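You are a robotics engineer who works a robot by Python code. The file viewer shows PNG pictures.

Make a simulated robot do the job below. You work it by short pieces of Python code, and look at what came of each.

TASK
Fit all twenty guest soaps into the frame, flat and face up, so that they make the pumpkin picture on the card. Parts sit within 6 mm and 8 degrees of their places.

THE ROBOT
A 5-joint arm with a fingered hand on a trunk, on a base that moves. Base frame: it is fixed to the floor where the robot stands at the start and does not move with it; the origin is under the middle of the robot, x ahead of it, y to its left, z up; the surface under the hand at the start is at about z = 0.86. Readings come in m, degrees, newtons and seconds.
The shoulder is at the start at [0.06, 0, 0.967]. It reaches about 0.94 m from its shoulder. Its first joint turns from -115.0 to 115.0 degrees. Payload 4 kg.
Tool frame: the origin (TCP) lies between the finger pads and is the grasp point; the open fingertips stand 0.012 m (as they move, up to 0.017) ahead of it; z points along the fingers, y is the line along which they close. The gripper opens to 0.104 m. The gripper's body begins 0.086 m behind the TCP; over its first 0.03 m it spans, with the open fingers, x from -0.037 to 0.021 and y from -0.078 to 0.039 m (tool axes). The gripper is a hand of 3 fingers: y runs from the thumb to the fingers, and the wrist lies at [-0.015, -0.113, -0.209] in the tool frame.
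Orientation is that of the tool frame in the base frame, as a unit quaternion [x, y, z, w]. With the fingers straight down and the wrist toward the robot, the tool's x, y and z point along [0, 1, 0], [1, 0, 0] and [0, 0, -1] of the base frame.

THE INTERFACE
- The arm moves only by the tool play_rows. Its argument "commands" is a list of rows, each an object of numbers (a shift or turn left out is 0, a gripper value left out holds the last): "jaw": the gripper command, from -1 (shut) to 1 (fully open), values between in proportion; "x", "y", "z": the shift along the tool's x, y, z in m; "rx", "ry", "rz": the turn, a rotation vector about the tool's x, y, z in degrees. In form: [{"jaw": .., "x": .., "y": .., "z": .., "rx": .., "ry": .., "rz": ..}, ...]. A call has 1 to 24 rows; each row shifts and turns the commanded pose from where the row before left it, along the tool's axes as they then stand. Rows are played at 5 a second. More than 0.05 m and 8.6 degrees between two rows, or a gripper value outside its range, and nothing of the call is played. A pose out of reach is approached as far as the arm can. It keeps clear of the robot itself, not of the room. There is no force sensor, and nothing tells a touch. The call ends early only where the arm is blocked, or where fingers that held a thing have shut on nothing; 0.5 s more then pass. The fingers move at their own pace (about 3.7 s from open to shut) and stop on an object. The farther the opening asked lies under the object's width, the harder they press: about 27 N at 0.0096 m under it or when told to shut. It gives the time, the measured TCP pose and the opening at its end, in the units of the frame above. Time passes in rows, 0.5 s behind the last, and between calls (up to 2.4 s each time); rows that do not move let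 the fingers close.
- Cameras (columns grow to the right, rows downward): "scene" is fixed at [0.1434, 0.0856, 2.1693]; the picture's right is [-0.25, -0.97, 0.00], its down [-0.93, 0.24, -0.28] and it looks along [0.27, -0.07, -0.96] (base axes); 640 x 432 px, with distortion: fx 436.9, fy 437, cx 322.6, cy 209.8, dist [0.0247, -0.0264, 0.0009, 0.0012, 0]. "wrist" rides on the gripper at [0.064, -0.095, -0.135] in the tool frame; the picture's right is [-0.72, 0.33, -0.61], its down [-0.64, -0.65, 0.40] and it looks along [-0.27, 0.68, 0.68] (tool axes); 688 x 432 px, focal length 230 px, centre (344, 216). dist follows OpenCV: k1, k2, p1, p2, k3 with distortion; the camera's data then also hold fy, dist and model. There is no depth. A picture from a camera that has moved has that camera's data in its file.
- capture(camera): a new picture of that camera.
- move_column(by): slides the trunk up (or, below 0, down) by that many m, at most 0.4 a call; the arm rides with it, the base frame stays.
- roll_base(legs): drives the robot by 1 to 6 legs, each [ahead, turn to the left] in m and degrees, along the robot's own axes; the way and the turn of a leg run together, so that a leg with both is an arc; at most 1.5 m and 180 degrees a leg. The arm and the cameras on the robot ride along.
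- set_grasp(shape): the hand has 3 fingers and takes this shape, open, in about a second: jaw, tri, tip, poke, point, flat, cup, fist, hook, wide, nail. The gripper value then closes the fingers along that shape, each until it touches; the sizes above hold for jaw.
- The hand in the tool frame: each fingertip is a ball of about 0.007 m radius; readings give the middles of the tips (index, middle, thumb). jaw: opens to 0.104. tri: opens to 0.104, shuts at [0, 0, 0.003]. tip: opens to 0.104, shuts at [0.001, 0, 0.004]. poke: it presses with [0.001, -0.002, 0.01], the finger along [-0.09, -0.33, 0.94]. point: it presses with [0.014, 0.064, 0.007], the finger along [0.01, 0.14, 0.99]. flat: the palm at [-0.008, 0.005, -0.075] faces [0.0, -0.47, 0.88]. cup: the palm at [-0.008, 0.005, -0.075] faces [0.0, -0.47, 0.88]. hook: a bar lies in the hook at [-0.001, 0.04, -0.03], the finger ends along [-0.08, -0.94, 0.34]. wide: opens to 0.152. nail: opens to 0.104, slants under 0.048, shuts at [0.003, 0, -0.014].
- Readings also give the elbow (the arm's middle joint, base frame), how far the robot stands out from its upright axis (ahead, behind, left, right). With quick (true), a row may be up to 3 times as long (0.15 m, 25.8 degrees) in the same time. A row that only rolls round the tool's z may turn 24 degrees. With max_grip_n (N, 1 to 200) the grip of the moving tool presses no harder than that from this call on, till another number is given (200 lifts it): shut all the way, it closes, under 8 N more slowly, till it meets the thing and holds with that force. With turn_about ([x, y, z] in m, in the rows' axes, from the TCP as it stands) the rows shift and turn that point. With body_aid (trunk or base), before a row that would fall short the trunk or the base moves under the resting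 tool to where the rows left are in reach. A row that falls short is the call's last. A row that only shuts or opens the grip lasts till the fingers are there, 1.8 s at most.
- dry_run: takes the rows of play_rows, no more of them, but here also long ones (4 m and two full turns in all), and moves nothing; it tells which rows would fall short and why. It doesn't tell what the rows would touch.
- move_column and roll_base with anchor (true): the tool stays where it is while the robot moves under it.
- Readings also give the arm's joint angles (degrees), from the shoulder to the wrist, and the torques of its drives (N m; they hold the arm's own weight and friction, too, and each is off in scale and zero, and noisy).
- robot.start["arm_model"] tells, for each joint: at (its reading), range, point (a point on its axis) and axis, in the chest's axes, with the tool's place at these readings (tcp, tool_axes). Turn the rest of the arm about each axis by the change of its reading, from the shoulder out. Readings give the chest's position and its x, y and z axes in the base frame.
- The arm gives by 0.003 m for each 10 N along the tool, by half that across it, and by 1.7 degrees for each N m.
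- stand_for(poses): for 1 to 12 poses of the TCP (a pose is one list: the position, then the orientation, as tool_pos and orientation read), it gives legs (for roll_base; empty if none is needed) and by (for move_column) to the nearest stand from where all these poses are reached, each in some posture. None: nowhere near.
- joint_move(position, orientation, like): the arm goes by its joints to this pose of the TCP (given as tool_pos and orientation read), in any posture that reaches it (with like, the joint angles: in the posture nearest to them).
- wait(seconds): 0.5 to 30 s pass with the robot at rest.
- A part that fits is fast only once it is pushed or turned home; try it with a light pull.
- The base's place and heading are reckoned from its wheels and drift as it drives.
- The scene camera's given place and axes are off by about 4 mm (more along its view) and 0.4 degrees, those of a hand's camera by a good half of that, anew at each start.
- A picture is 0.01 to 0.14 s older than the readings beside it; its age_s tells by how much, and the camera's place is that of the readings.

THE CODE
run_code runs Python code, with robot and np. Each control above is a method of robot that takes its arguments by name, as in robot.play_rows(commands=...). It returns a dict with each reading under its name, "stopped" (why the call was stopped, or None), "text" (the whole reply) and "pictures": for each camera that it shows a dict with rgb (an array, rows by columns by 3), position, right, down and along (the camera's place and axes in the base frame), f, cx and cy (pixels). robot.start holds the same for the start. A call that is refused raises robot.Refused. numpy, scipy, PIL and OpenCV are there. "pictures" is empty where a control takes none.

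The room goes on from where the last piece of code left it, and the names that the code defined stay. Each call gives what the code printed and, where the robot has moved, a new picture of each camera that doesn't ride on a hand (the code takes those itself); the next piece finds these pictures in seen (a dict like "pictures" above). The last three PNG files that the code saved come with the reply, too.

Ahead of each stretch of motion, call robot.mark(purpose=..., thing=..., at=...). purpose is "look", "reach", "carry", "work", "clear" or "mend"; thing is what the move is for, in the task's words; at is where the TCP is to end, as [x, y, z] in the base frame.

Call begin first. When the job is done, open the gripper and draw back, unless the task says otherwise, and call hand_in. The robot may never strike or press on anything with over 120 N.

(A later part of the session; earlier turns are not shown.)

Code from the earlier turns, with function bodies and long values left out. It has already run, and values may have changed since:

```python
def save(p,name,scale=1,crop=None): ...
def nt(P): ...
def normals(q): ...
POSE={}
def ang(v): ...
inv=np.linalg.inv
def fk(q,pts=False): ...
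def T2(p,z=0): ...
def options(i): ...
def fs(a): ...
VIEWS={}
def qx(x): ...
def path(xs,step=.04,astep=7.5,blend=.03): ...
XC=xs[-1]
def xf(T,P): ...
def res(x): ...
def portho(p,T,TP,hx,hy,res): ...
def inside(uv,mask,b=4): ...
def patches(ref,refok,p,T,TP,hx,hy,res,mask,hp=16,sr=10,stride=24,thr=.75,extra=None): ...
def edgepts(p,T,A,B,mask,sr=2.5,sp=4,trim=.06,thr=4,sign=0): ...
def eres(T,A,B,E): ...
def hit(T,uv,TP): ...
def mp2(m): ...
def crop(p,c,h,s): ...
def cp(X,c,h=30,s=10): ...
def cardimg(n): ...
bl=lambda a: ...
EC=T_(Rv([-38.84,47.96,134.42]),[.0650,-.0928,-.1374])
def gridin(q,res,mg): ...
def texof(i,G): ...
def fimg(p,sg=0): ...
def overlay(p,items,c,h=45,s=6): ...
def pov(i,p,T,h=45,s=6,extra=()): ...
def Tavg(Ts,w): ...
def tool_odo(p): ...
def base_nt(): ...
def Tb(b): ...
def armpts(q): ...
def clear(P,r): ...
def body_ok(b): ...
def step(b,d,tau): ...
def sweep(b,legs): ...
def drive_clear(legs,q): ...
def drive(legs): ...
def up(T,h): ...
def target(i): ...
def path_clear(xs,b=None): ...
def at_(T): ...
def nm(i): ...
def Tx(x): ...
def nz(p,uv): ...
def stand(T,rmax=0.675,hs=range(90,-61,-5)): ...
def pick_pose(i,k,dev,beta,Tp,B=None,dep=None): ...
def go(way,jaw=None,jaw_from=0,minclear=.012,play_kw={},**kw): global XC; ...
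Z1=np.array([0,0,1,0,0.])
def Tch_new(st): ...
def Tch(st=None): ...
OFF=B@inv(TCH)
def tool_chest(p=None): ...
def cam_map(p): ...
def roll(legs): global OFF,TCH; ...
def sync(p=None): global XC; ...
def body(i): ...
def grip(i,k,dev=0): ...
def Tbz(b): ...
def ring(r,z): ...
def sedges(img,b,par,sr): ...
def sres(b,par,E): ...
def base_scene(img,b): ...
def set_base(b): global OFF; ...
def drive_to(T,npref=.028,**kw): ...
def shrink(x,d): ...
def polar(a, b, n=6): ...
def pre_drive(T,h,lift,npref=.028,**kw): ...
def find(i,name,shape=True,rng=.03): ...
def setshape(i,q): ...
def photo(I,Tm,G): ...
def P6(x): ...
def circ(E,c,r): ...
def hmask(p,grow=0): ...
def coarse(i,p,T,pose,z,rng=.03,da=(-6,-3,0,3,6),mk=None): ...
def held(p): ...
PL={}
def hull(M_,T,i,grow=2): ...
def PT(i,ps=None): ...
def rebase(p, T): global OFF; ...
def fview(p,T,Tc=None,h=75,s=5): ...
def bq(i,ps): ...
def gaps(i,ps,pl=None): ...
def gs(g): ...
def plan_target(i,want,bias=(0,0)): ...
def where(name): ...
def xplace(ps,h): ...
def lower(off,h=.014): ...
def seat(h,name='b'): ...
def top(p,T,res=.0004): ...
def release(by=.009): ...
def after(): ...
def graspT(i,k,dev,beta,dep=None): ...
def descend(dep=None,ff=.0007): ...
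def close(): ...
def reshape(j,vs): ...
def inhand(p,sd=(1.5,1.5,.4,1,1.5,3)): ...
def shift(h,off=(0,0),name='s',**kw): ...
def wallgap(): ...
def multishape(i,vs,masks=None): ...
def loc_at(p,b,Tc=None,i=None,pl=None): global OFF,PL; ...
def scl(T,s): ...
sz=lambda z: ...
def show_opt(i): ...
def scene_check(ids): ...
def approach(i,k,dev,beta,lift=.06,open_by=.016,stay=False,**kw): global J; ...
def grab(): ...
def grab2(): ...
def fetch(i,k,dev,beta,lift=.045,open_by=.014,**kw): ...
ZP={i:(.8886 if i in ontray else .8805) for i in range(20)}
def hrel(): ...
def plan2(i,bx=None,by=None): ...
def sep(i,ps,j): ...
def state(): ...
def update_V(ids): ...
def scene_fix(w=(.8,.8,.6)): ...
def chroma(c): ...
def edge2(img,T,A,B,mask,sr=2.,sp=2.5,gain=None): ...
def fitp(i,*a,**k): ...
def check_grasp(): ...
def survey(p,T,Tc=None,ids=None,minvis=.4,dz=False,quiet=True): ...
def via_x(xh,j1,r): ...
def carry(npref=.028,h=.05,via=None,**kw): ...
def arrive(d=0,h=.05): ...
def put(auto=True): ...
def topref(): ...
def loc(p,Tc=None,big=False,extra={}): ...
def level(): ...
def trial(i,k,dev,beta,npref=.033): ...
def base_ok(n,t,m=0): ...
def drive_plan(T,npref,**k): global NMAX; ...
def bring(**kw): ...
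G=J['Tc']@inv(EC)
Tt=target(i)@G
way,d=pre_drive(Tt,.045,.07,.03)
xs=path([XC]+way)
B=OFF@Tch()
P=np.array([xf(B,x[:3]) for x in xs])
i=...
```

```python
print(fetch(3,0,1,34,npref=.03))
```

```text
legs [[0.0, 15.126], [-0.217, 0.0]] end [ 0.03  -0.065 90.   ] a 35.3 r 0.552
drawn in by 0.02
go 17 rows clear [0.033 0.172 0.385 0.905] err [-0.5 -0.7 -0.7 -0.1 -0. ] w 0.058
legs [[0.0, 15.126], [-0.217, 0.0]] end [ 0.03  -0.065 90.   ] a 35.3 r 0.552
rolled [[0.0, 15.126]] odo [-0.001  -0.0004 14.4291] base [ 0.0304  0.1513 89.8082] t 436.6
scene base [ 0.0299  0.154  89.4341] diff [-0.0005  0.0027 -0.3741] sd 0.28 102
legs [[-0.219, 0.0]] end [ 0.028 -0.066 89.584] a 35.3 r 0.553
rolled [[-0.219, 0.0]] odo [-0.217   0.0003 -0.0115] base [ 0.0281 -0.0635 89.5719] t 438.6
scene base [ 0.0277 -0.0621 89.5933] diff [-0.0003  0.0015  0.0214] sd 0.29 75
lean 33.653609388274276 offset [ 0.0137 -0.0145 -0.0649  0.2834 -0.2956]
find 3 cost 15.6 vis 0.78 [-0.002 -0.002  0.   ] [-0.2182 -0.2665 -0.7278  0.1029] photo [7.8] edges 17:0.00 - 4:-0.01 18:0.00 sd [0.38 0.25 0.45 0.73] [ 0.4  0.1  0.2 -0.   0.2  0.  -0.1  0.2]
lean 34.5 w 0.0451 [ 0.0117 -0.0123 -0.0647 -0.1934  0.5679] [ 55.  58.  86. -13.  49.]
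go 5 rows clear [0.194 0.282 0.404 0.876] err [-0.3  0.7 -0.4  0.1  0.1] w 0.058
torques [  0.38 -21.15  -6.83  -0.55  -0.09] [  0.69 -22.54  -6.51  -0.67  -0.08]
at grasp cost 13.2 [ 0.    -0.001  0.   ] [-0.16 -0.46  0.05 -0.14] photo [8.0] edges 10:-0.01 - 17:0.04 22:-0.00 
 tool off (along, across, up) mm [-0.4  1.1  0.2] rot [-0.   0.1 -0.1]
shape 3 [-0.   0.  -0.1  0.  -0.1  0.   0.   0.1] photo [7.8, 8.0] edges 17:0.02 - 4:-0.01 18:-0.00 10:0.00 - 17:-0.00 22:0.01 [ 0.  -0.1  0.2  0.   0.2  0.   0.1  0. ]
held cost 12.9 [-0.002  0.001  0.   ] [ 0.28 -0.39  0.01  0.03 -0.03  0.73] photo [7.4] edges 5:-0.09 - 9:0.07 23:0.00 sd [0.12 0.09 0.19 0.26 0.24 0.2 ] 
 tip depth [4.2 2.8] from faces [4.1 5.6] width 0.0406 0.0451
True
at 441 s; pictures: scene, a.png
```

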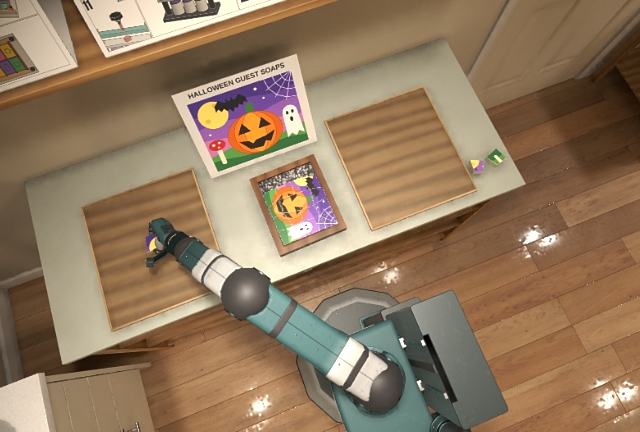

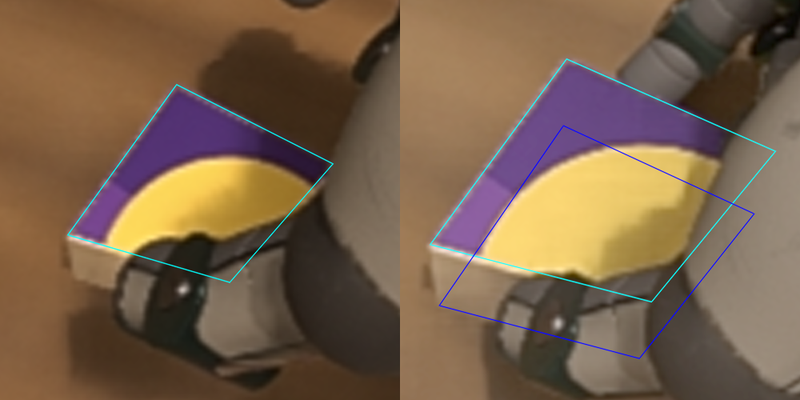

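```python
BX={0:.4,1:.8,2:1.1,3:.3}
bring(npref=.03,h=.045); print(level(),hrel())
```

```text
legs [[0.47, 0.0], [0.0, -29.585]] end [ 0.031  0.408 60.   ] a -45.0 r 0.610
drawn in by 0.12
go 18 rows clear [0.032 0.188 0.404 0.877] err [ 1.7 -1.3  0.3 -0.   0. ] w 0.0406
in hand [ 0.21 -0.31 -0.18 -0.12  0.09 -0.57] photo [5.3] edges 5:0.05 - 8:0.00 22:0.10 w 0.0406 -0.0576 tq [  0.75 -19.5   -6.4   -0.7   -0.09]
legs [[0.465, 0.0], [0.0, -29.585]] end [ 0.031  0.402 60.   ] a -44.7 r 0.606
rolled [[0.465, 0.0], [0.0, -29.585]] odo [  0.4686  -0.0044 -29.8395] base [ 0.0357  0.4062 58.7008] t 450.1
scene base [ 0.0332  0.4091 58.9988] diff [-0.0025  0.0029  0.298 ] sd 0.28 86
go 4 rows clear [0.108 0.281 0.305 0.934] err [ 0.5  1.5 -0.5  0.1  0. ] w 0.0406
in hand [ 0.13 -0.28 -0.24 -0.18  0.14 -0.65] photo [7.0] edges 4:0.41 - 7:-0.16 22:0.05 w 0.0406 -0.0576 tq [  0.97 -24.23  -7.88  -0.73  -0.05]
loc [ 0.44 -0.9   0.19  0.14  0.13  0.43] 46:0.11 56:0.14 26:0.06 68:0.05 sd [0.22 0.28 0.26]
base [ 0.0309  0.4038 59.3053]
tilt left [ 0.12  0.46 -0.03] [104.  64.  69.  -2.  48.]
survey 1 2 11 10
state 15:[-1. -1. -0.] 7:[-0.2 -1.9  0. ] 12:[ 0.2 -0.3 -1.3] 13:[ 0.3 -0.2  1.1] 18:[-0.2 -0.2 -0.2] 14:[ 0.  -0.9 -0.2] 0:[ 0.  -1.5  0. ] 6:[ 0.3 -2.1 -0.3] 1:[ 1.7 -2.2 -0.2] 2:[ 1.7 -2.2  0.1] 5:[ 2.1 -1.9 -0.4] 19:[-0.3 -0.9  1.6] 8:[-0.7 -0.6  1.5] 11:[-1.  -1.5  0.4] 10:[-1.  -1.8 -0.6] 9:[-1.7 -1.9 -0.6]
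nominal R(1.8,1.7) N(1.3,1.4) F(1.9,2.0) yaw 0.1 target R(1.4,1.3) N(3.1,2.8) F(2.5,2.6)
way in [0. 0.] R(1.4,1.3) N(3.2,2.8) F(2.5,2.6)
True 0.0005
at 451 s; pictures: scene, a.png
```

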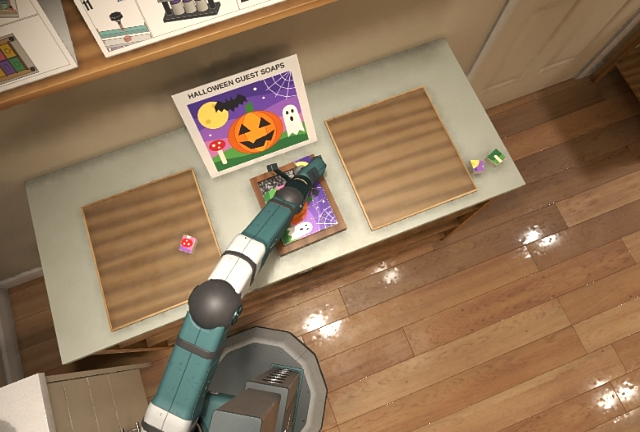

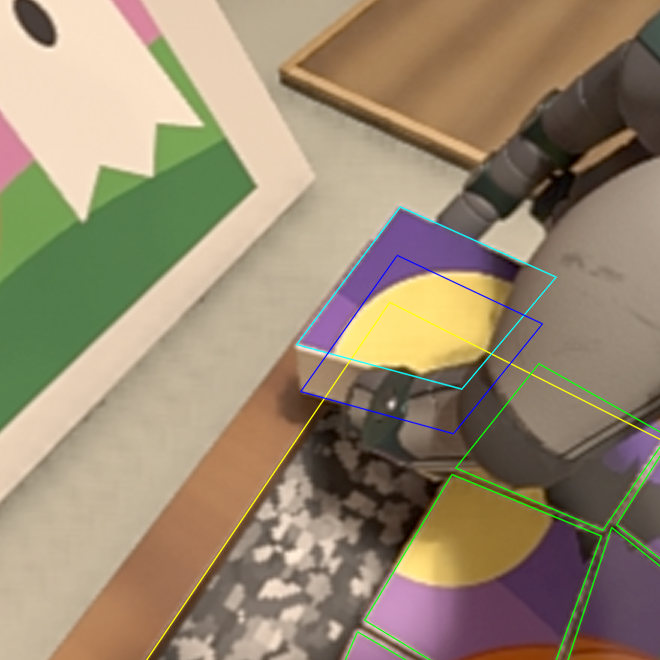

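```python
plan2(3,.1,-.5); put()
```

```text
nominal R(1.8,1.7) N(1.3,1.4) F(1.9,2.0) yaw 0.1 target R(1.7,1.6) N(3.2,2.8) F(2.4,2.5)
way in [0. 0.] R(1.7,1.6) N(3.2,2.8) F(2.4,2.5)
go 3 rows clear [0.093 0.281 0.31  0.903] err [-0.7 -1.4  0.6 -0.  -0.1] w 0.0406
in hand [ 0.01 -0.03 -0.1   0.13  0.95  0.21] photo [6.6] edges 4:-0.05 - 7:-0.02 22:-0.02 w 0.0406 -0.0576 tq [  0.62 -24.15  -8.1   -0.72  -0.06]
loc [ 0.65 -0.37 -0.02  0.16  0.09  0.  ] 46:0.10 40:0.23 12:0.15 94:0.04 sd [0.24 0.32 0.27]
soap: off target [1.2  1.43 0.9 ] height 14.3 tilt [0.3 0.1] R(0.8,-0.0) N(5.3,4.3) F(1.4,0.7)
go 1 rows clear [0.093 0.28  0.31  0.901] err [ 0.8 -0.6  0.9 -0.2  0.1] w 0.0406
in hand [-0.   -0.06 -0.07  0.22  0.58  0.03] photo [6.5] edges 5:-0.05 - 8:0.12 22:-0.03 w 0.0406 -0.0576 tq [  0.63 -24.09  -8.14  -0.67  -0.05]
loc [-0.68 -1.13 -0.33  0.16  0.16 -0.01] 42:0.10 40:0.22 8:0.11 95:0.04 sd [0.24 0.32 0.28]
soap: off target [ 0.41 -0.41 -0.16] height 11.6 tilt [ 0.3 -0.9] R(1.2,1.2) N(2.8,2.5) F(2.8,3.0)
go 3 rows clear [0.088 0.282 0.31  0.891] err [-0.1  1.5 -0.5  0.2  0.1] w 0.0406
in hand [ 0.03 -0.1  -0.08  0.28 -0.08 -0.33] photo [6.1] edges 5:-0.09 - 8:0.12 23:-0.03 w 0.0406 -0.0576 tq [  0.21 -24.32  -7.92  -0.75  -0.06]
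loc [0.98 0.27 0.1  0.16 0.05 0.02] 44:0.13 40:0.23 8:0.12 101:0.04 sd [0.19 0.27 0.24]
soap: off target [-0.97 -0.51 -0.37] height 0.6 tilt [-0.  -0.6] R(2.5,2.7) N(2.3,2.2) F(2.8,3.1)
loc [ 0.25 -0.64 -0.01  0.15  0.03  0.  ] 40:0.14 40:0.23 8:0.12 101:0.04 sd [0.19 0.27 0.25]
survey 3:[ 2.2  1.5 -0.4 -4.5 -0.3 -3.1]
survey 2 11 10 3
placed 3 cost 12 from target [-1.06 -0.56 -0.15] from nominal [-0.96 -1.06 -0.06] R(2.7,2.7) N(2.3,2.1) F(2.9,3.1) w 0.0497
state 15:[-1. -1. -0.] 7:[-0.2 -1.9  0. ] 12:[ 0.2 -0.3 -1.3] 13:[ 0.3 -0.2  1.1] 18:[-0.2 -0.2 -0.2] 14:[ 0.  -0.9 -0.2] 0:[ 0.  -1.5  0. ] 6:[ 0.3 -2.1 -0.3] 1:[ 1.7 -2.2 -0.2] 2:[ 1.7 -2.2  0. ] 5:[ 2.1 -1.9 -0.4] 19:[-0.3 -0.9  1.6] 8:[-0.7 -0.6  1.5] 11:[-0.9 -1.5  0.3] 10:[-1.  -1.8 -0.4] 9:[-1.7 -1.9 -0.6] 3:[-1.  -1.1 -0.1]
at 455 s; pictures: scene, a.png
```

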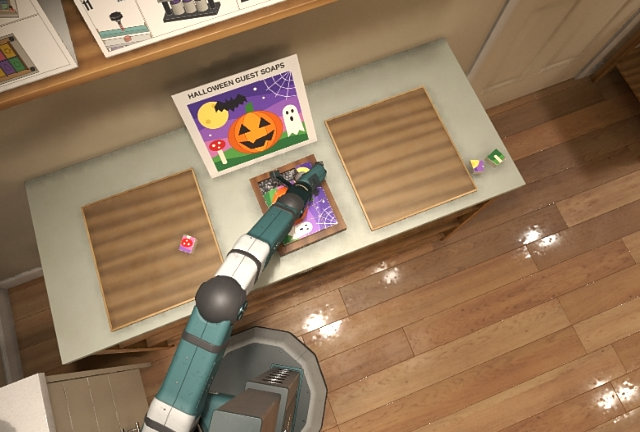

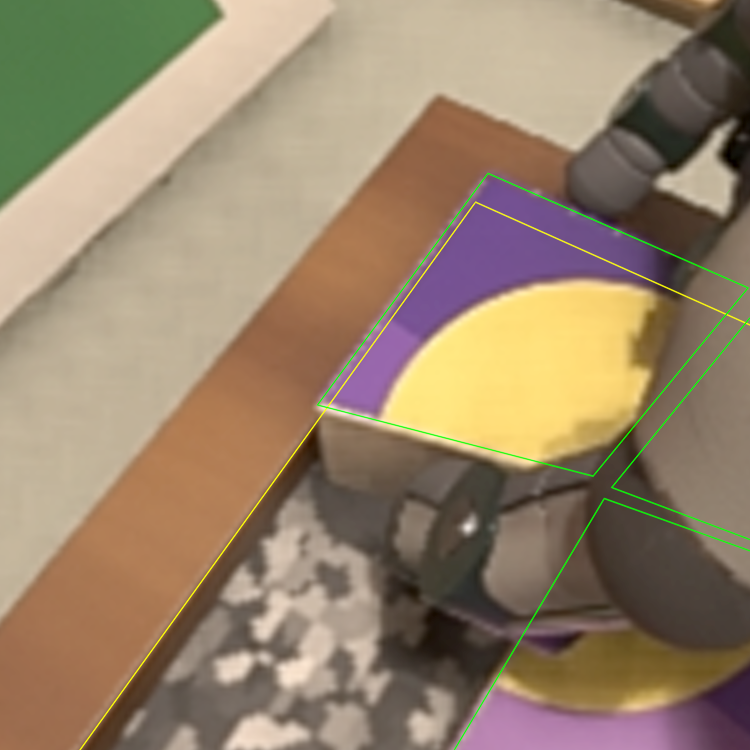

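```python
update_V(list(PL)); scene_check([16,4,17])
print([round(float(ang(n)),1) for n in normals(body(17))],[round(float(grip(17,k,0)[1]),1) for k in range(4)])
for a in [(3,0,8),(3,0,10),(3,0,12),(3,2,10)]: trial(17,*a,npref=.027)
sync(J['last'][0]); G,w=graspT(17,3,0,10); Tg=T2(POSE[17],ZP[17])@G
way,d=pre_drive(Tg,.065,.055,.027); xs=path([XC]+way); print(len(xs),path_clear(xs[3:]))
B=OFF@Tch()
for x in xs:
    P,r=armpts(qx(x)); P=xf(B,P); print(qx(x).round(0),nt(xf(B,x[:3])).round(3),(P[:,2]-r).min().round(3),clear(P,r).round(3))
```

```text
inset 1.05
scene change {16: 1, 4: 2, 17: 2}
[12.5, -94.0, 177.4, 90.0] [5.0, -92.0, -175.0, 88.0]
-- 17 3 0 8
legs [[0.0, 30.679], [-0.916, 0.0]] end [ 0.031 -0.513 90.   ] a -12.5 r 0.562
[ 102.   49.   85.   84. -167.] [0.4493 0.3054 1.2176 0.8683]
legs [[0.298, 0.0]] end [ 0.031 -0.214 90.   ] a 10.2 r 0.504
[ 80.  40. 100.   2.  13.] [0.0588 0.2347 0.7956 0.8894]
-- 17 3 0 10
legs [[0.0, 30.679], [-0.934, 0.0]] end [ 0.031 -0.53  90.   ] a -10.0 r 0.560
[ 100.   49.   86.   84. -164.] [0.4419 0.3026 1.2354 0.8683]
legs [[0.286, 0.0]] end [ 0.031 -0.244 90.   ] a 12.7 r 0.508
[77. 41. 99.  2. 16.] [0.0588 0.2347 0.8007 0.8894]
-- 17 3 0 12
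legs [[0.0, 30.679], [-0.951, 0.0]] end [ 0.031 -0.548 90.   ] a -7.5 r 0.559
[  98.   49.   86.   84. -161.] [0.4345 0.2998 1.2525 0.8683]
legs [[0.274, 0.0]] end [ 0.031 -0.274 90.   ] a 15.1 r 0.513
[75. 42. 98.  2. 19.] [0.0588 0.2347 0.8057 0.8894]
-- 17 3 2 10
legs [[0.0, 30.679], [-0.949, 0.0]] end [ 0.031 -0.546 90.   ] a -8.0 r 0.556
[  98.   48.   86.   84. -164.] [0.4382 0.3028 1.2508 0.8683]
legs [[0.279, 0.0]] end [ 0.031 -0.267 90.   ] a 14.7 r 0.514
[75. 41. 97.  3. 16.] [0.0589 0.2343 0.8036 0.8894]
legs [[0.0, 30.679], [-0.934, 0.0]] end [ 0.031 -0.53  90.   ] a -10.0 r 0.560
drawn in by 0.0
35 [0.1257 0.2928 0.3101 0.9324]
[104.  64.  70.  -3.  49.] [ 0.637 -0.064] 0.891 [0.088 0.282 0.31 ]
[104.  62.  71.  -1.  49.] [ 0.637 -0.064] 0.91 [0.098 0.282 0.31 ]
[104.  57.  72.   3.  46.] [ 0.632 -0.06 ] 0.944 [0.118 0.286 0.31 ]
[104.  55.  73.   6.  39.] [ 0.622 -0.052] 0.947 [0.126 0.293 0.31 ]
[104.  54.  74.  10.  33.] [ 0.613 -0.043] 0.949 [0.132 0.3   0.31 ]
[104.  53.  74.  13.  26.] [ 0.603 -0.035] 0.95 [0.139 0.307 0.31 ]
[104.  52.  75.  17.  19.] [ 0.593 -0.026] 0.951 [0.146 0.31  0.31 ]
[103.  51.  75.  20.  13.] [ 0.582 -0.018] 0.951 [0.153 0.312 0.31 ]
[103.  50.  75.  24.   6.] [ 0.571 -0.011] 0.951 [0.16  0.314 0.31 ]
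[103.  49.  75.  27.  -1.] [ 0.56  -0.003] 0.95 [0.168 0.317 0.31 ]
[103.  49.  76.  30.  -7.] [0.548 0.004] 0.949 [0.175 0.321 0.31 ]
[103.  48.  76.  33. -14.] [0.537 0.011] 0.948 [0.18  0.326 0.31 ]
[103.  47.  76.  36. -21.] [0.526 0.018] 0.947 [0.185 0.331 0.31 ]
[103.  47.  77.  39. -27.] [0.515 0.024] 0.946 [0.191 0.337 0.31 ]
[102.  47.  77.  41. -34.] [0.505 0.03 ] 0.944 [0.197 0.344 0.31 ]
[102.  47.  77.  44. -41.] [0.495 0.036] 0.943 [0.204 0.352 0.31 ]
[102.  46.  78.  47. -47.] [0.484 0.041] 0.941 [0.21 0.36 0.31]
[102.  46.  78.  49. -54.] [0.475 0.047] 0.94 [0.217 0.37  0.31 ]
[102.  46.  79.  51. -60.] [0.465 0.052] 0.939 [0.224 0.38  0.31 ]
[102.  46.  79.  54. -67.] [0.457 0.057] 0.937 [0.231 0.389 0.31 ]
[102.  46.  79.  56. -74.] [0.45  0.062] 0.936 [0.239 0.393 0.31 ]
[101.  46.  80.  58. -80.] [0.442 0.067] 0.935 [0.248 0.394 0.31 ]
[101.  46.  80.  61. -87.] [0.435 0.072] 0.934 [0.258 0.394 0.31 ]
[101.  46.  81.  63. -94.] [0.428 0.078] 0.934 [0.268 0.395 0.31 ]
[ 101.   46.   82.   65. -100.] [0.422 0.083] 0.933 [0.278 0.395 0.31 ]
[ 101.   46.   82.   67. -107.] [0.417 0.089] 0.933 [0.288 0.395 0.31 ]
[ 101.   46.   82.   69. -114.] [0.411 0.095] 0.932 [0.299 0.395 0.31 ]
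[ 101.   46.   83.   71. -120.] [0.406 0.101] 0.932 [0.306 0.396 0.31 ]
[ 101.   46.   83.   73. -127.] [0.401 0.108] 0.933 [0.313 0.396 0.31 ]
[ 100.   46.   84.   75. -134.] [0.396 0.115] 0.933 [0.316 0.397 0.31 ]
[ 100.   47.   84.   77. -140.] [0.392 0.123] 0.933 [0.316 0.397 0.31 ]
[ 100.   47.   85.   79. -147.] [0.388 0.131] 0.933 [0.313 0.397 0.31 ]
[ 100.   47.   85.   81. -154.] [0.384 0.139] 0.933 [0.311 0.398 0.31 ]
[ 100.   48.   86.   83. -160.] [0.38  0.147] 0.933 [0.309 0.398 0.31 ]
[ 100.   48.   86.   84. -164.] [0.378 0.151] 0.933 [0.307 0.399 0.31 ]
at 455 s; pictures: none, as the robot has not moved
```

```python
sync(J['last'][0]); approach(17,3,0,10,lift=.055,open_by=.014,npref=.027)
save(np.uint8(255*(J['f']['p']['rgb']/255)**.7),'b.png',1.6)
```

```text
legs [[0.0, 30.679], [-0.934, 0.0]] end [ 0.031 -0.53  90.   ] a -10.0 r 0.560
drawn in by 0.0
go 34 rows clear [0.088 0.282 0.31  0.891] err [-0.2 -0.6 -0.2  0.1  0.1] w 0.0515
legs [[0.0, 30.679], [-0.934, 0.0]] end [ 0.031 -0.53  90.   ] a -10.0 r 0.560
rolled [[0.0, 30.679]] odo [-0.0014  0.0008 30.2291] base [ 0.0297  0.4026 90.6084] t 465.2
scene base [ 0.0331  0.4092 90.211 ] diff [ 0.0034  0.0066 -0.3974] sd 0.25 108
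legs [[-0.937, -2.0]] end [ 0.022 -0.529 88.37 ] a -10.0 r 0.567
rolled [[-0.937, -2.0]] odo [-0.9289  0.0175 -2.2635] base [ 0.0203 -0.5211 88.0272] t 470.1
scene base [ 0.0153 -0.5211 87.9416] diff [-0.005   0.     -0.0856] sd 0.25 146
lean 9.212197089107761 offset [ 0.0066 -0.0157 -0.0638 -0.3334 -1.411 ]
find 17 cost 25.4 vis 0.42 [ 0.002 -0.001  0.   ] [-0.0581  1.2297 -0.9117  0.1884] photo [6.1] edges - 5:-0.04 14:-0.03 6:-0.04 sd [0.34 0.33 0.89 0.78] [-0.   0.4  0.   0.1 -0.  -0.1 -0.2  0.3]
at 470 s; pictures: scene, a.png, b.png
```

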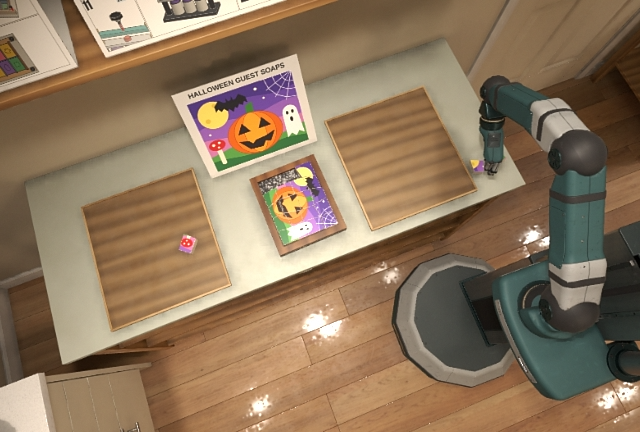

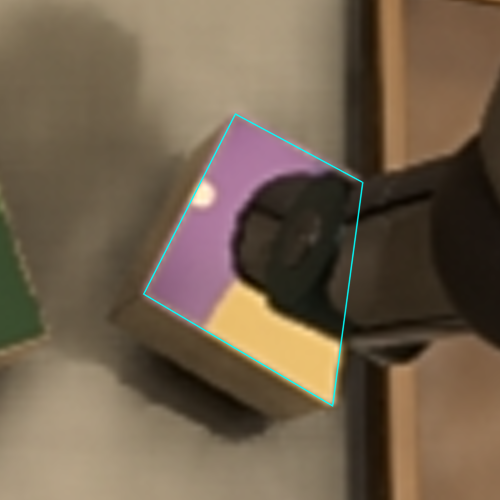

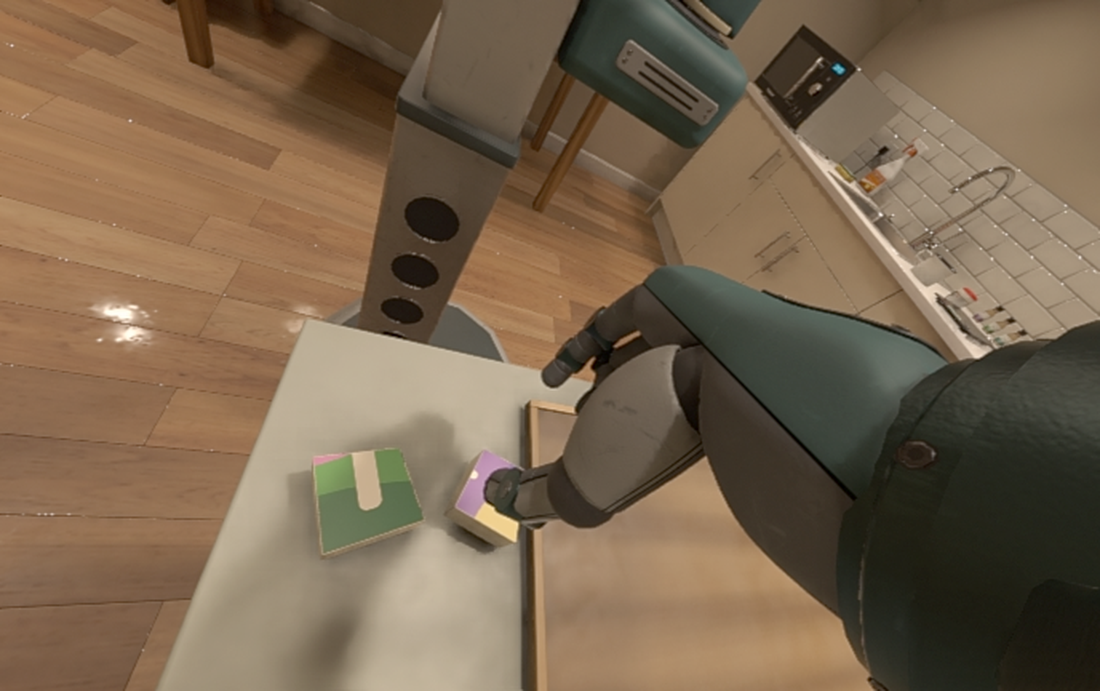

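```python
ok=descend(ff=.0003)
if ok and -1.5<J['g']['e'][2]<1.2: print(grab2())
else: print('CHECK')
```

```text
lean 9.8 w 0.0387 [ 0.0067 -0.0175 -0.0637 -0.2012 -0.4081] [  99.   58.   79.   81. -164.]
go 5 rows clear [0.443 0.301 1.226 0.868] err [-0.2 -1.1  0.3 -0.2  0.2] w 0.0515
torques [  0.45 -20.24  -6.06   0.98  -0.04] [  0.04 -20.86  -5.72   0.95  -0.06]
at grasp cost 12.0 [0. 0. 0.] [ 0.12  0.46 -0.21 -0.46] photo [7.4] edges 4:-0.21 12:-0.02 14:0.06 8:0.50 
 tool off (along, across, up) mm [-1.2  0.2  0.3] rot [-0.2  0.1  0.1]
shape 17 [-0.2  0.3  0.3  0.6 -0.   0.3 -0.4  0.3] photo [5.8, 7.1] edges - 5:-0.07 16:-0.02 6:-0.10 2:-0.06 12:0.03 16:0.01 8:0.13 [ 0.5 -0.1  0.1  0.3 -0.1 -0.3  0.4 -0.5]
held cost 14.2 [ 0.    -0.002  0.   ] [ 0.04 -0.3  -0.04 -0.01  0.    0.65] photo [7.0] edges 4:0.07 5:-0.02 16:0.03 4:0.10 sd [0.07 0.13 0.19 0.25 0.27 0.25] 
 tip depth [3.8 1.8] from faces [4.9 6.2] width 0.0358 0.0387
True
at 473 s; pictures: scene, a.png
```

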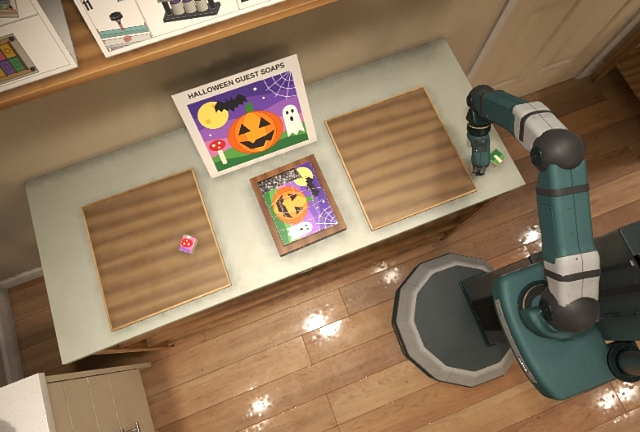

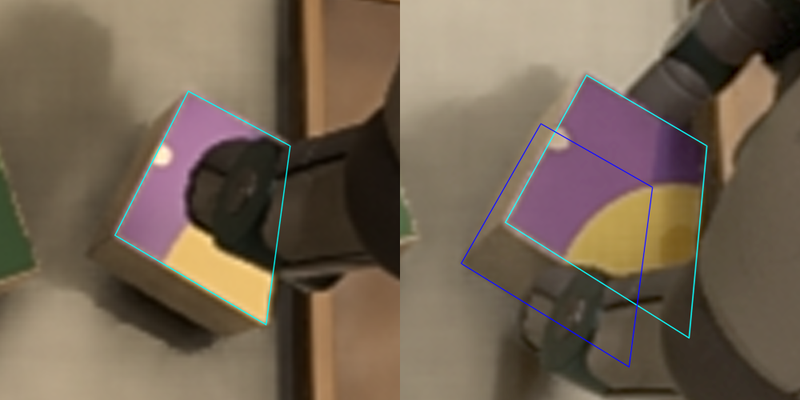

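```python
for j in [15,7,12,13,18,14,0,6,1,2,5,19,8,11,10,9,3,17]:
    v=VIEWS.get('c%d'%j)
    if v is None: continue
    s=v['st']; print(j,s['gripper_width'],np.array(s['fingertips'])[[0,2]].ravel()*1000,'z',round((s['tool_pos'][2]-ZP[j])*1000,1),[round(float(grip(j,k,0)[2])*1000,1) for k in (0,1)])
a=VIEWS['c17']['rgb'][260:420,230:400]; b=VIEWS['c9']['rgb'][260:420,230:400]
save(np.uint8(255*(np.hstack([a,b])/255)**.6),'a.png',4)
```

```text
15 0.0386 [  0.   25.3   4.1   0.2 -28.3   2.7] z -0.9 [52.1, 43.2]
7 0.0372 [  0.5  25.8   4.8   0.  -25.    2.7] z 3.5 [40.5, 41.4]
12 0.0391 [ -0.3  24.6   4.3   0.5 -26.8   2.9] z 1.4 [35.5, 42.1]
13 0.0394 [ -0.1  25.1   4.7  -0.3 -27.    3.7] z 2.3 [44.0, 42.6]
18 0.0419 [ -0.1  26.9   4.3  -0.1 -30.2   2.9] z 1.9 [41.9, 47.2]
14 0.0382 [  0.4  26.4   3.8   0.3 -28.7   2.9] z 1.9 [40.1, 43.5]
0 0.0328 [ -0.1  23.4   4.8   0.5 -25.    2.2] z 2.2 [48.4, 36.9]
6 0.039 [  0.   26.6   4.1   0.  -27.4   2.8] z 3.7 [41.8, 43.3]
1 0.0358 [ -0.2  23.7   4.4   0.2 -27.    2.9] z 4.2 [40.9, 43.1]
2 0.0467 [  0.5  29.6   4.1  -0.1 -31.4   2.9] z 3.2 [42.2, 52.6]
5 0.0431 [  0.   27.    4.6   0.4 -31.8   2.5] z 4.9 [51.4, 48.6]
19 0.037 [  0.3  24.9   4.3   0.2 -26.8   2.6] z 2.3 [36.0, 40.3]
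8 0.0354 [  0.4  24.4   3.2   0.6 -25.6   3.4] z 2.7 [37.6, 39.7]
11 0.0358 [ -0.5  24.4   3.9  -0.4 -26.6   3. ] z 4.2 [51.5, 41.2]
10 0.039 [ -0.3  24.2   4.   -0.4 -26.5   3.3] z 3.7 [42.2, 43.2]
9 0.0365 [  0.1  25.1   5.    0.  -26.6   3.4] z 3.0 [37.7, 41.3]
3 0.0406 [ -0.5  25.4   3.8  -0.6 -29.3   2.2] z 4.1 [45.0, 43.8]
17 0.0358 [ -0.1  23.2   4.2  -0.8 -26.4   2.2] z 3.0 [35.6, 38.5]
at 473 s; pictures: a.png
```

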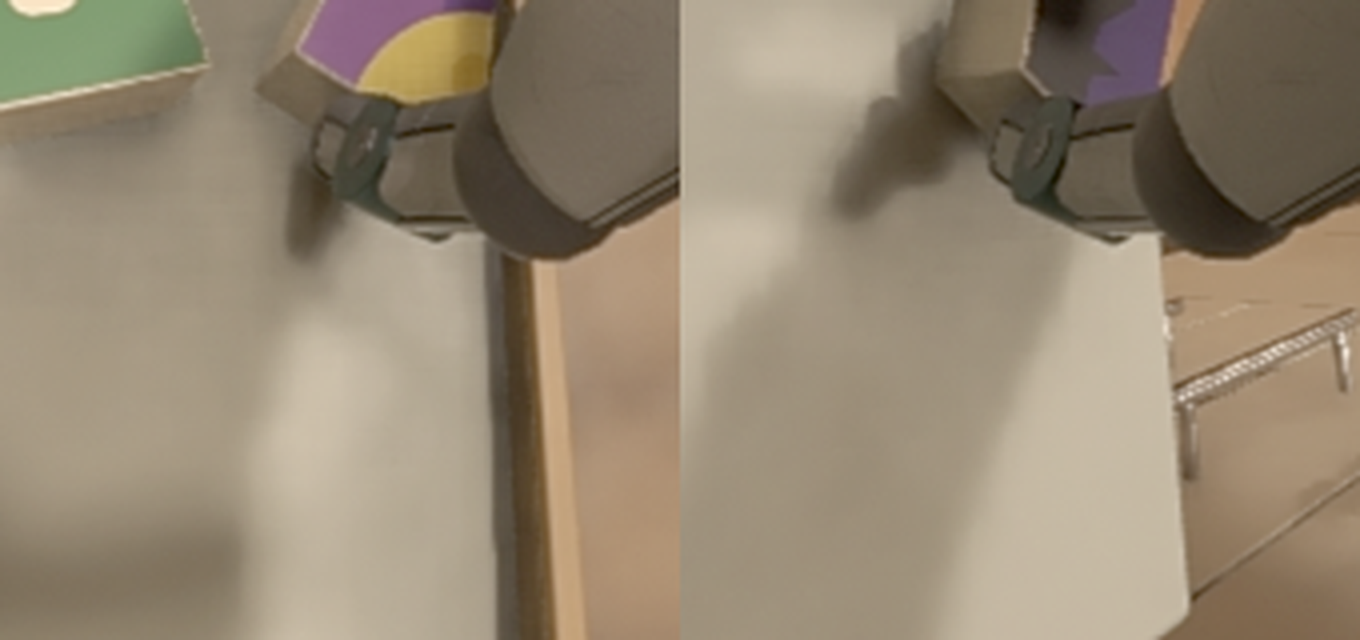

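```python
bring(npref=.028,h=.045); print(level(),hrel())
```

```text
legs [[0.285, 0.0]] end [ 0.026 -0.236 87.976] a 12.0 r 0.510
drawn in by 0.0
go 26 rows clear [0.185 0.244 1.076 0.868] err [-0.1  1.5  0.5  0.2  0.1] w 0.0358
in hand [-0.19  0.16  0.08  0.03  0.1  -0.34] photo [5.0] edges 4:0.04 5:0.02 16:-0.05 4:-0.39 w 0.0358 -0.058 tq [  0.28 -19.85  -7.08  -0.47  -0.05]
legs [[0.284, 0.0]] end [ 0.026 -0.238 87.976] a 12.1 r 0.511
rolled [[0.284, 0.0]] odo [ 0.2799  0.0015 -0.1433] base [ 0.0246 -0.2413 87.8275] t 481.2
scene base [ 0.0263 -0.2418 87.9585] diff [ 0.0017 -0.0005  0.131 ] sd 0.26 90
in hand [-0.21  0.19  0.03  0.04  0.1  -0.58] photo [8.8] edges 3:1.17 5:-0.03 16:-0.02 4:-0.30 w 0.0358 -0.058 tq [ -0.64 -19.86  -6.86  -0.55  -0.03]
loc [ 2.8  -2.7   0.23 -0.    0.03  0.1 ] 62:0.06 106:0.07 56:0.12 119:0.05 sd [0.08 0.13 0.08]
base [ 0.0288 -0.2456 88.006 ]
tilt left [ 0.07 -0.27  0.01] [75. 47. 98. -2. 17.]
survey 2 5 19 8 11 10 9
state 15:[-1. -1. -0.] 7:[-0.2 -1.9  0. ] 12:[ 0.2 -0.3 -1.3] 13:[ 0.3 -0.2  1.1] 18:[-0.2 -0.2 -0.2] 14:[ 0.  -0.9 -0.2] 0:[ 0.  -1.5  0. ] 6:[ 0.3 -2.1 -0.3] 1:[ 1.7 -2.2 -0.2] 2:[ 1.7 -2.2 -0.1] 5:[ 2.2 -1.8 -0.3] 19:[-0.2 -1.   1.6] 8:[-1.1 -0.8  1.5] 11:[-1.2 -1.4  0.5] 10:[-1.1 -1.8 -0.5] 9:[-1.6 -1.7 -0. ] 3:[-1.  -1.1 -0.1]
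nominal R(0.6,1.3) N(1.4,0.8) F(2.3,1.8) yaw -0.2 target R(-1.2,-0.5) N(2.9,2.0) F(2.9,2.4)
way in [-4.3  1.5] R(2.7,3.4) N(4.0,3.1) F(1.4,1.0)
True 0.013099561678645146
at 481 s; pictures: scene, a.png
```

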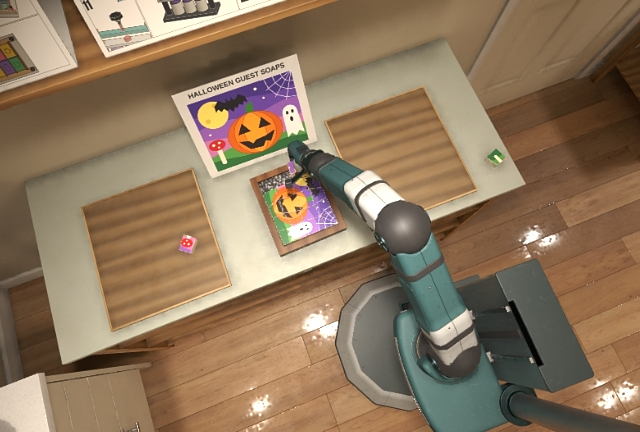

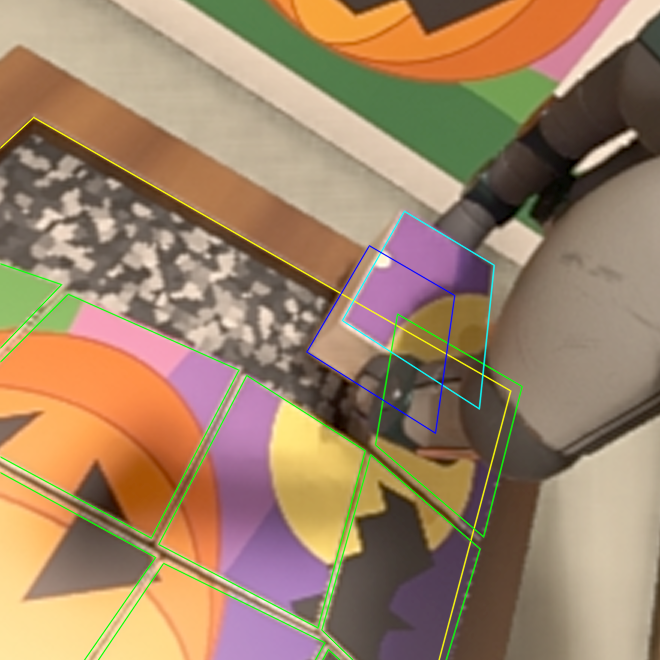

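```python
plan2(17,-.3,-1.0); put()
```

```text
nominal R(0.6,1.3) N(1.4,0.8) F(2.3,1.8) yaw -0.2 target R(-0.0,0.7) N(2.4,1.5) F(3.3,2.8)
way in [-3.2  1.9] R(2.7,3.4) N(4.0,3.1) F(1.4,1.0)
go 3 rows clear [0.065 0.232 0.799 0.905] err [-0.3 -0.4  0.3 -0.1  0.1] w 0.034
in hand [-0.97 -0.01  0.14  0.33  0.97 -2.01] photo [8.5] edges 5:-0.13 3:-0.07 16:-0.07 4:-0.24 w 0.034 -0.0584 tq [  0.79 -20.73  -6.63  -0.53  -0.06]
loc [-0.02  1.48 -0.15 -0.05  0.13  0.04] 44:0.08 90:0.07 46:0.07 118:0.06 sd [0.06 0.12 0.07]
soap: off target [-5.27  2.03 -1.48] height 15.4 tilt [ 1.6 -0.1] R(4.2,6.0) N(3.4,3.5) F(0.9,1.2)
go 2 rows clear [0.065 0.233 0.798 0.903] err [ 0.9  0.8  0.5 -0.   0. ] w 0.034
in hand [-0.93  0.03  0.23  0.3   0.78 -1.88] photo [8.2] edges 5:-0.14 3:0.02 16:-0.06 4:-0.46 w 0.034 -0.0584 tq [  0.57 -20.5   -6.99  -0.36  -0.08]
loc [ 0.32 -0.21 -0.49 -0.04  0.1  -0.03] 46:0.08 88:0.07 46:0.09 118:0.06 sd [0.06 0.12 0.07]
soap: off target [-0.4  -0.68  0.2 ] height 13.3 tilt [-0.1  0. ] R(0.6,1.1) N(1.8,0.7) F(4.0,3.5)
loc [-0.11  0.06 -0.54 -0.04  0.1  -0.  ] 46:0.08 90:0.08 44:0.09 121:0.05 sd [0.06 0.12 0.07]
survey 17:[ 0.2 -0.6  0.2  0.8  1.   1.8]
survey 2 5 19 8 11 10 9 17:[ 0.5  0.  -0.2]
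placed 17 cost 19 from target [ 0.13 -0.66 -0.02] from nominal [-0.17 -1.66 -0.26] R(-0.0,0.7) N(1.7,1.1) F(3.9,3.5) w 0.0437
state 15:[-1. -1. -0.] 7:[-0.2 -1.9  0. ] 12:[ 0.2 -0.3 -1.3] 13:[ 0.3 -0.2  1.1] 18:[-0.2 -0.2 -0.2] 14:[ 0.  -0.9 -0.2] 0:[ 0.  -1.5  0. ] 6:[ 0.3 -2.1 -0.3] 1:[ 1.7 -2.2 -0.2] 2:[ 1.7 -2.1 -0. ] 5:[ 2.2 -1.8 -0.4] 19:[-0.2 -1.   1.6] 8:[-1.  -0.7  1.3] 11:[-1.1 -1.4  0.6] 10:[-1.  -1.9 -0.1] 9:[-1.6 -1.7  0.1] 3:[-1.  -1.1 -0.1] 17:[-0.2 -1.7 -0.3]
at 484 s; pictures: scene, a.png
```

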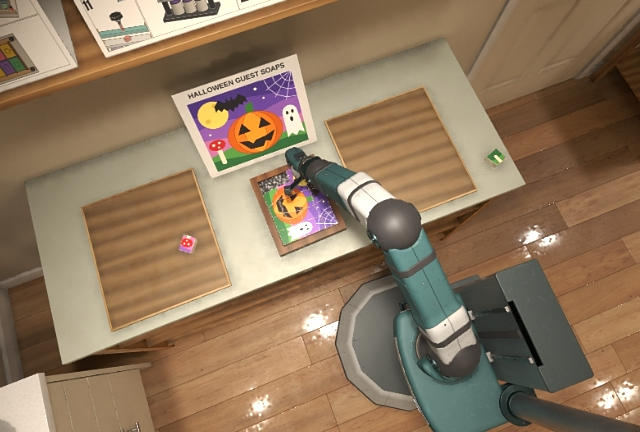

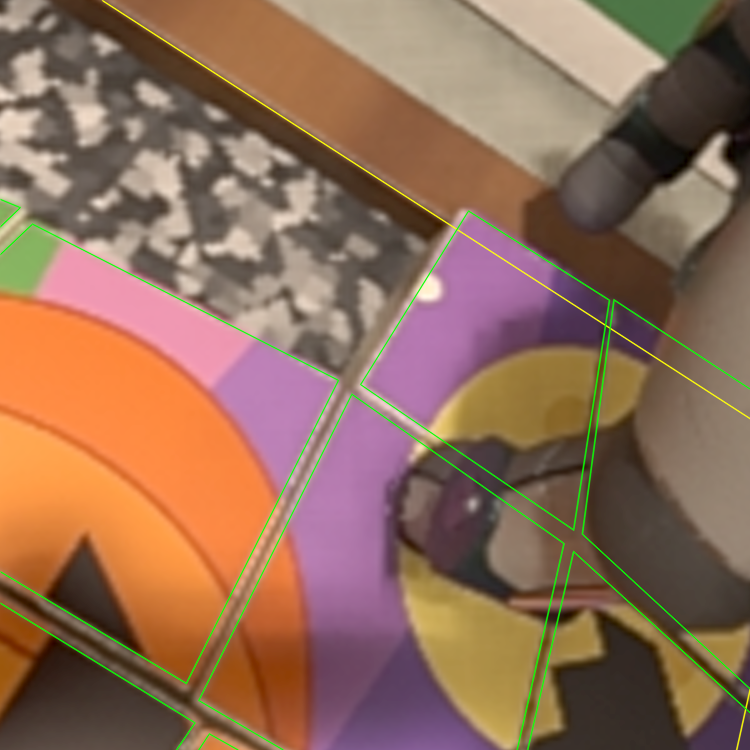

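```python
update_V(list(PL)); scene_check([16,4])
print([round(float(ang(n)),1) for n in normals(body(4))],[round(float(grip(4,k,0)[1]),1) for k in range(4)])
sync(J['last'][0])
for dev in (-3,0,3): 
    x,b,w=pick_pose(4,1,dev,-8,T2(POSE[4],ZP[4])); print('stay',dev,b,qx(x).round(0))
for a in [(1,0,-8),(1,0,-10),(1,3,-10),(1,0,-14),(1,-3,-10),(3,-5,-14),(3,-3,-18),(3,0,-22),(3,-2,-24),(3,-2,-30)]: trial(4,*a,npref=.033)
```

```text
inset 1.04
scene change {16: 1, 4: 2}
[-2.9, -86.5, 172.6, 90.0] [-5.2, -88.3, 174.8, 91.7]
stay -3 -6.157337283396146 [ 43.  65.  60.  17. -10.]
stay 0 -8.35402032529673 [ 43.  65.  61.  16. -14.]
stay 3 -10.603590866701268 [ 43.  65.  61.  15. -17.]
-- 4 1 0 -8
legs [[-0.011, 2.0]] end [ 0.028 -0.256 90.014] a 45.8 r 0.642
[ 44.  61.  58.  23. -13.] [0.2145 0.3475 0.4588 0.8764]
legs [[0.314, -2.0], [0.0, -48.014]] end [ 0.033  0.058 40.   ] a -7.0 r 0.679
[ 47.  70.  39. 108. 167.] [0.0535 0.1318 0.6684 0.8894]
-- 4 1 0 -10
legs [[0.041, 0.0]] end [ 0.03  -0.204 88.014] a 43.2 r 0.602
[ 45.  54.  73.  15. -16.] [0.2146 0.3493 0.4566 0.8764]
legs [[0.288, 2.0], [0.0, -55.014]] end [ 0.035  0.084 35.   ] a -9.5 r 0.679
[ 45.  71.  39. 108. 164.] [0.0519 0.1314 0.6463 0.8894]
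-- 4 1 3 -10
legs [[-0.017, 2.0]] end [ 0.028 -0.262 90.014] a 46.2 r 0.646
[ 44.  62.  57.  23. -16.] [0.2127 0.3515 0.4554 0.8764]
legs [[0.313, -2.0], [0.0, -48.014]] end [ 0.033  0.051 40.   ] a -6.5 r 0.679
[ 47.  71.  39. 108. 164.] [0.0482 0.1307 0.6755 0.8894]
-- 4 1 0 -14
legs [[0.126, 0.0]] end [ 0.033 -0.119 88.014] a 38.4 r 0.540
[ 50.  45.  91.   5. -23.] [0.2146 0.3512 0.4523 0.8764]
legs [[0.264, 2.0], [0.0, -75.014]] end [ 0.037  0.145 15.   ] a -14.4 r 0.681
[ 29.  71.  38. 110. 157.] [0.0482 0.1305 0.6048 0.8894]
-- 4 1 -3 -10
legs [[0.092, 0.0]] end [ 0.031 -0.153 88.014] a 40.2 r 0.566
[ 48.  48.  84.  10. -16.] [0.214  0.3472 0.4579 0.8764]
legs [[0.271, 2.0], [0.0, -60.014]] end [ 0.036  0.118 30.   ] a -12.5 r 0.681
[ 43.  71.  38. 109. 164.] [0.0557 0.1324 0.6171 0.8894]
-- 4 3 -5 -14
legs [[0.247, 0.0], [0.0, -48.014]] end [ 0.037  0.002 40.   ] a 33.4 r 0.681
[  7.  72.  37. 110. 157.] [0.1543 0.224  0.4541 0.8764]
legs [[0.0, 50.0], [0.17, 0.0], [0.0, -5.0]] end [ 0.037  0.172 85.   ] a -19.4 r 0.513
[104.  41.  98.   2. -23.] [0.06   0.2355 0.5333 0.8894]
-- 4 3 -3 -18
legs [[0.259, 0.0], [0.0, -38.014]] end [ 0.037  0.014 50.   ] a 30.9 r 0.682
[ 19.  72.  37. 111. 152.] [0.1488 0.218  0.4609 0.8763]
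legs [[0.0, 40.0], [0.19, 0.0], [0.0, -10.0]] end [ 0.037  0.204 80.   ] a -21.8 r 0.514
[102.  41.  97.   1. -28.] [0.06   0.2362 0.5014 0.8894]
-- 4 3 0 -22
legs [[0.273, 0.0], [0.0, -43.014]] end [ 0.038  0.029 45.   ] a 29.8 r 0.679
[ 15.  72.  39. 111. 146.] [0.1463 0.2125 0.4662 0.8763]
legs [[0.0, 45.0], [0.194, 0.0], [0.0, -10.0]] end [ 0.038  0.222 80.   ] a -23.0 r 0.514
[103.  42.  97.  -1. -34.] [0.06   0.2377 0.4837 0.8894]
-- 4 3 -2 -24
legs [[0.295, 2.0], [0.0, -30.014]] end [ 0.033  0.051 60.   ] a 25.9 r 0.682
[ 34.  73.  37. 113. 143.] [0.1376 0.208  0.4706 0.8763]
legs [[0.0, 30.0], [0.224, 0.0], [0.0, -15.0]] end [ 0.033  0.275 75.   ] a -26.9 r 0.532
[102.  44.  93.  -0. -36.] [0.0599 0.2367 0.4325 0.8894]
-- 4 3 -2 -30
legs [[0.339, 2.0], [0.0, -25.014]] end [ 0.034  0.094 65.   ] a 20.7 r 0.678
[ 44.  72.  40. 114. 136.] [0.1254 0.1913 0.4755 0.8763]
legs [[0.0, 25.0], [0.255, 0.0], [0.0, -20.0]] end [ 0.034  0.35  70.   ] a -32.1 r 0.553
[102.  48.  87.  -2. -44.] [0.0599 0.2369 0.3589 0.8893]
at 484 s; pictures: none, as the robot has not moved
```

```python
sync(J['last'][0]); x,b,w=pick_pose(4,1,0,-8,T2(POSE[4],ZP[4])); x1=XC+.045*Z1
c=path_clear(path([XC,x1]+polar(x1,x+.06*Z1))); print(c)
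if c[0]>.025: print(fetch(4,1,0,-8.4,stay=True))
```

```text
[0.0667 0.2311 0.4584 0.904 ]
go 12 rows clear [0.067 0.231 0.458 0.904] err [-1.3  1.1 -1.1  0.2 -0.1] w 0.0514
find 4 cost 11.8 vis 0.99 [-0.002 -0.003  0.   ] [ 0.1714  0.5644 -0.5975 -0.2128] photo [7.2] edges 15:-0.00 14:-0.01 4:-0.10 19:0.00 sd [0.34 0.14 0.33 0.51] [-0.3 -0.1 -0.2 -0.3 -0.7  0.3 -0.2 -0.4]
lean -7.8 w 0.0383 [-0.001   0.0006 -0.059  -0.114   0.9236] [ 43.  65.  62.  16. -13.]
go 4 rows clear [0.215 0.349 0.459 0.876] err [ 1.5 -2.  -0.4 -0.1 -0. ] w 0.0514
torques [  0.1  -23.76  -7.73  -0.44  -0.01] [  0.31 -24.95  -7.54  -0.46  -0.08]
at grasp cost 12.5 [0. 0. 0.] [-0.11 -0.47  0.11 -0.08] photo [7.7] edges 16:0.05 14:-0.10 - 12:-0.05 
 tool off (along, across, up) mm [ 2.7 -0.8 -0.8] rot [-0.1  0.  -0.1]
shape 4 [-0.  -0.  -0.1  0.  -0.  -0.  -0.1 -0. ] photo [7.2, 7.6] edges 15:-0.01 14:0.04 4:-0.03 19:0.02 17:0.02 14:-0.02 - 12:-0.03 [-0.1  0.  -0.  -0.1 -0.2  0.1  0.1  0. ]
held cost 14.5 [ 0.001 -0.002  0.   ] [-0.67  0.36 -0.12  0.21 -0.2   0.15] photo [8.5] edges 16:0.02 6:0.10 - 8:0.01 sd [0.11 0.14 0.18 0.21 0.2  0.2 ] 
 tip depth [5.  4.3] from faces [4.8 4.9] width 0.0346 0.0383
True
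at 490 s; pictures: scene, a.png
```

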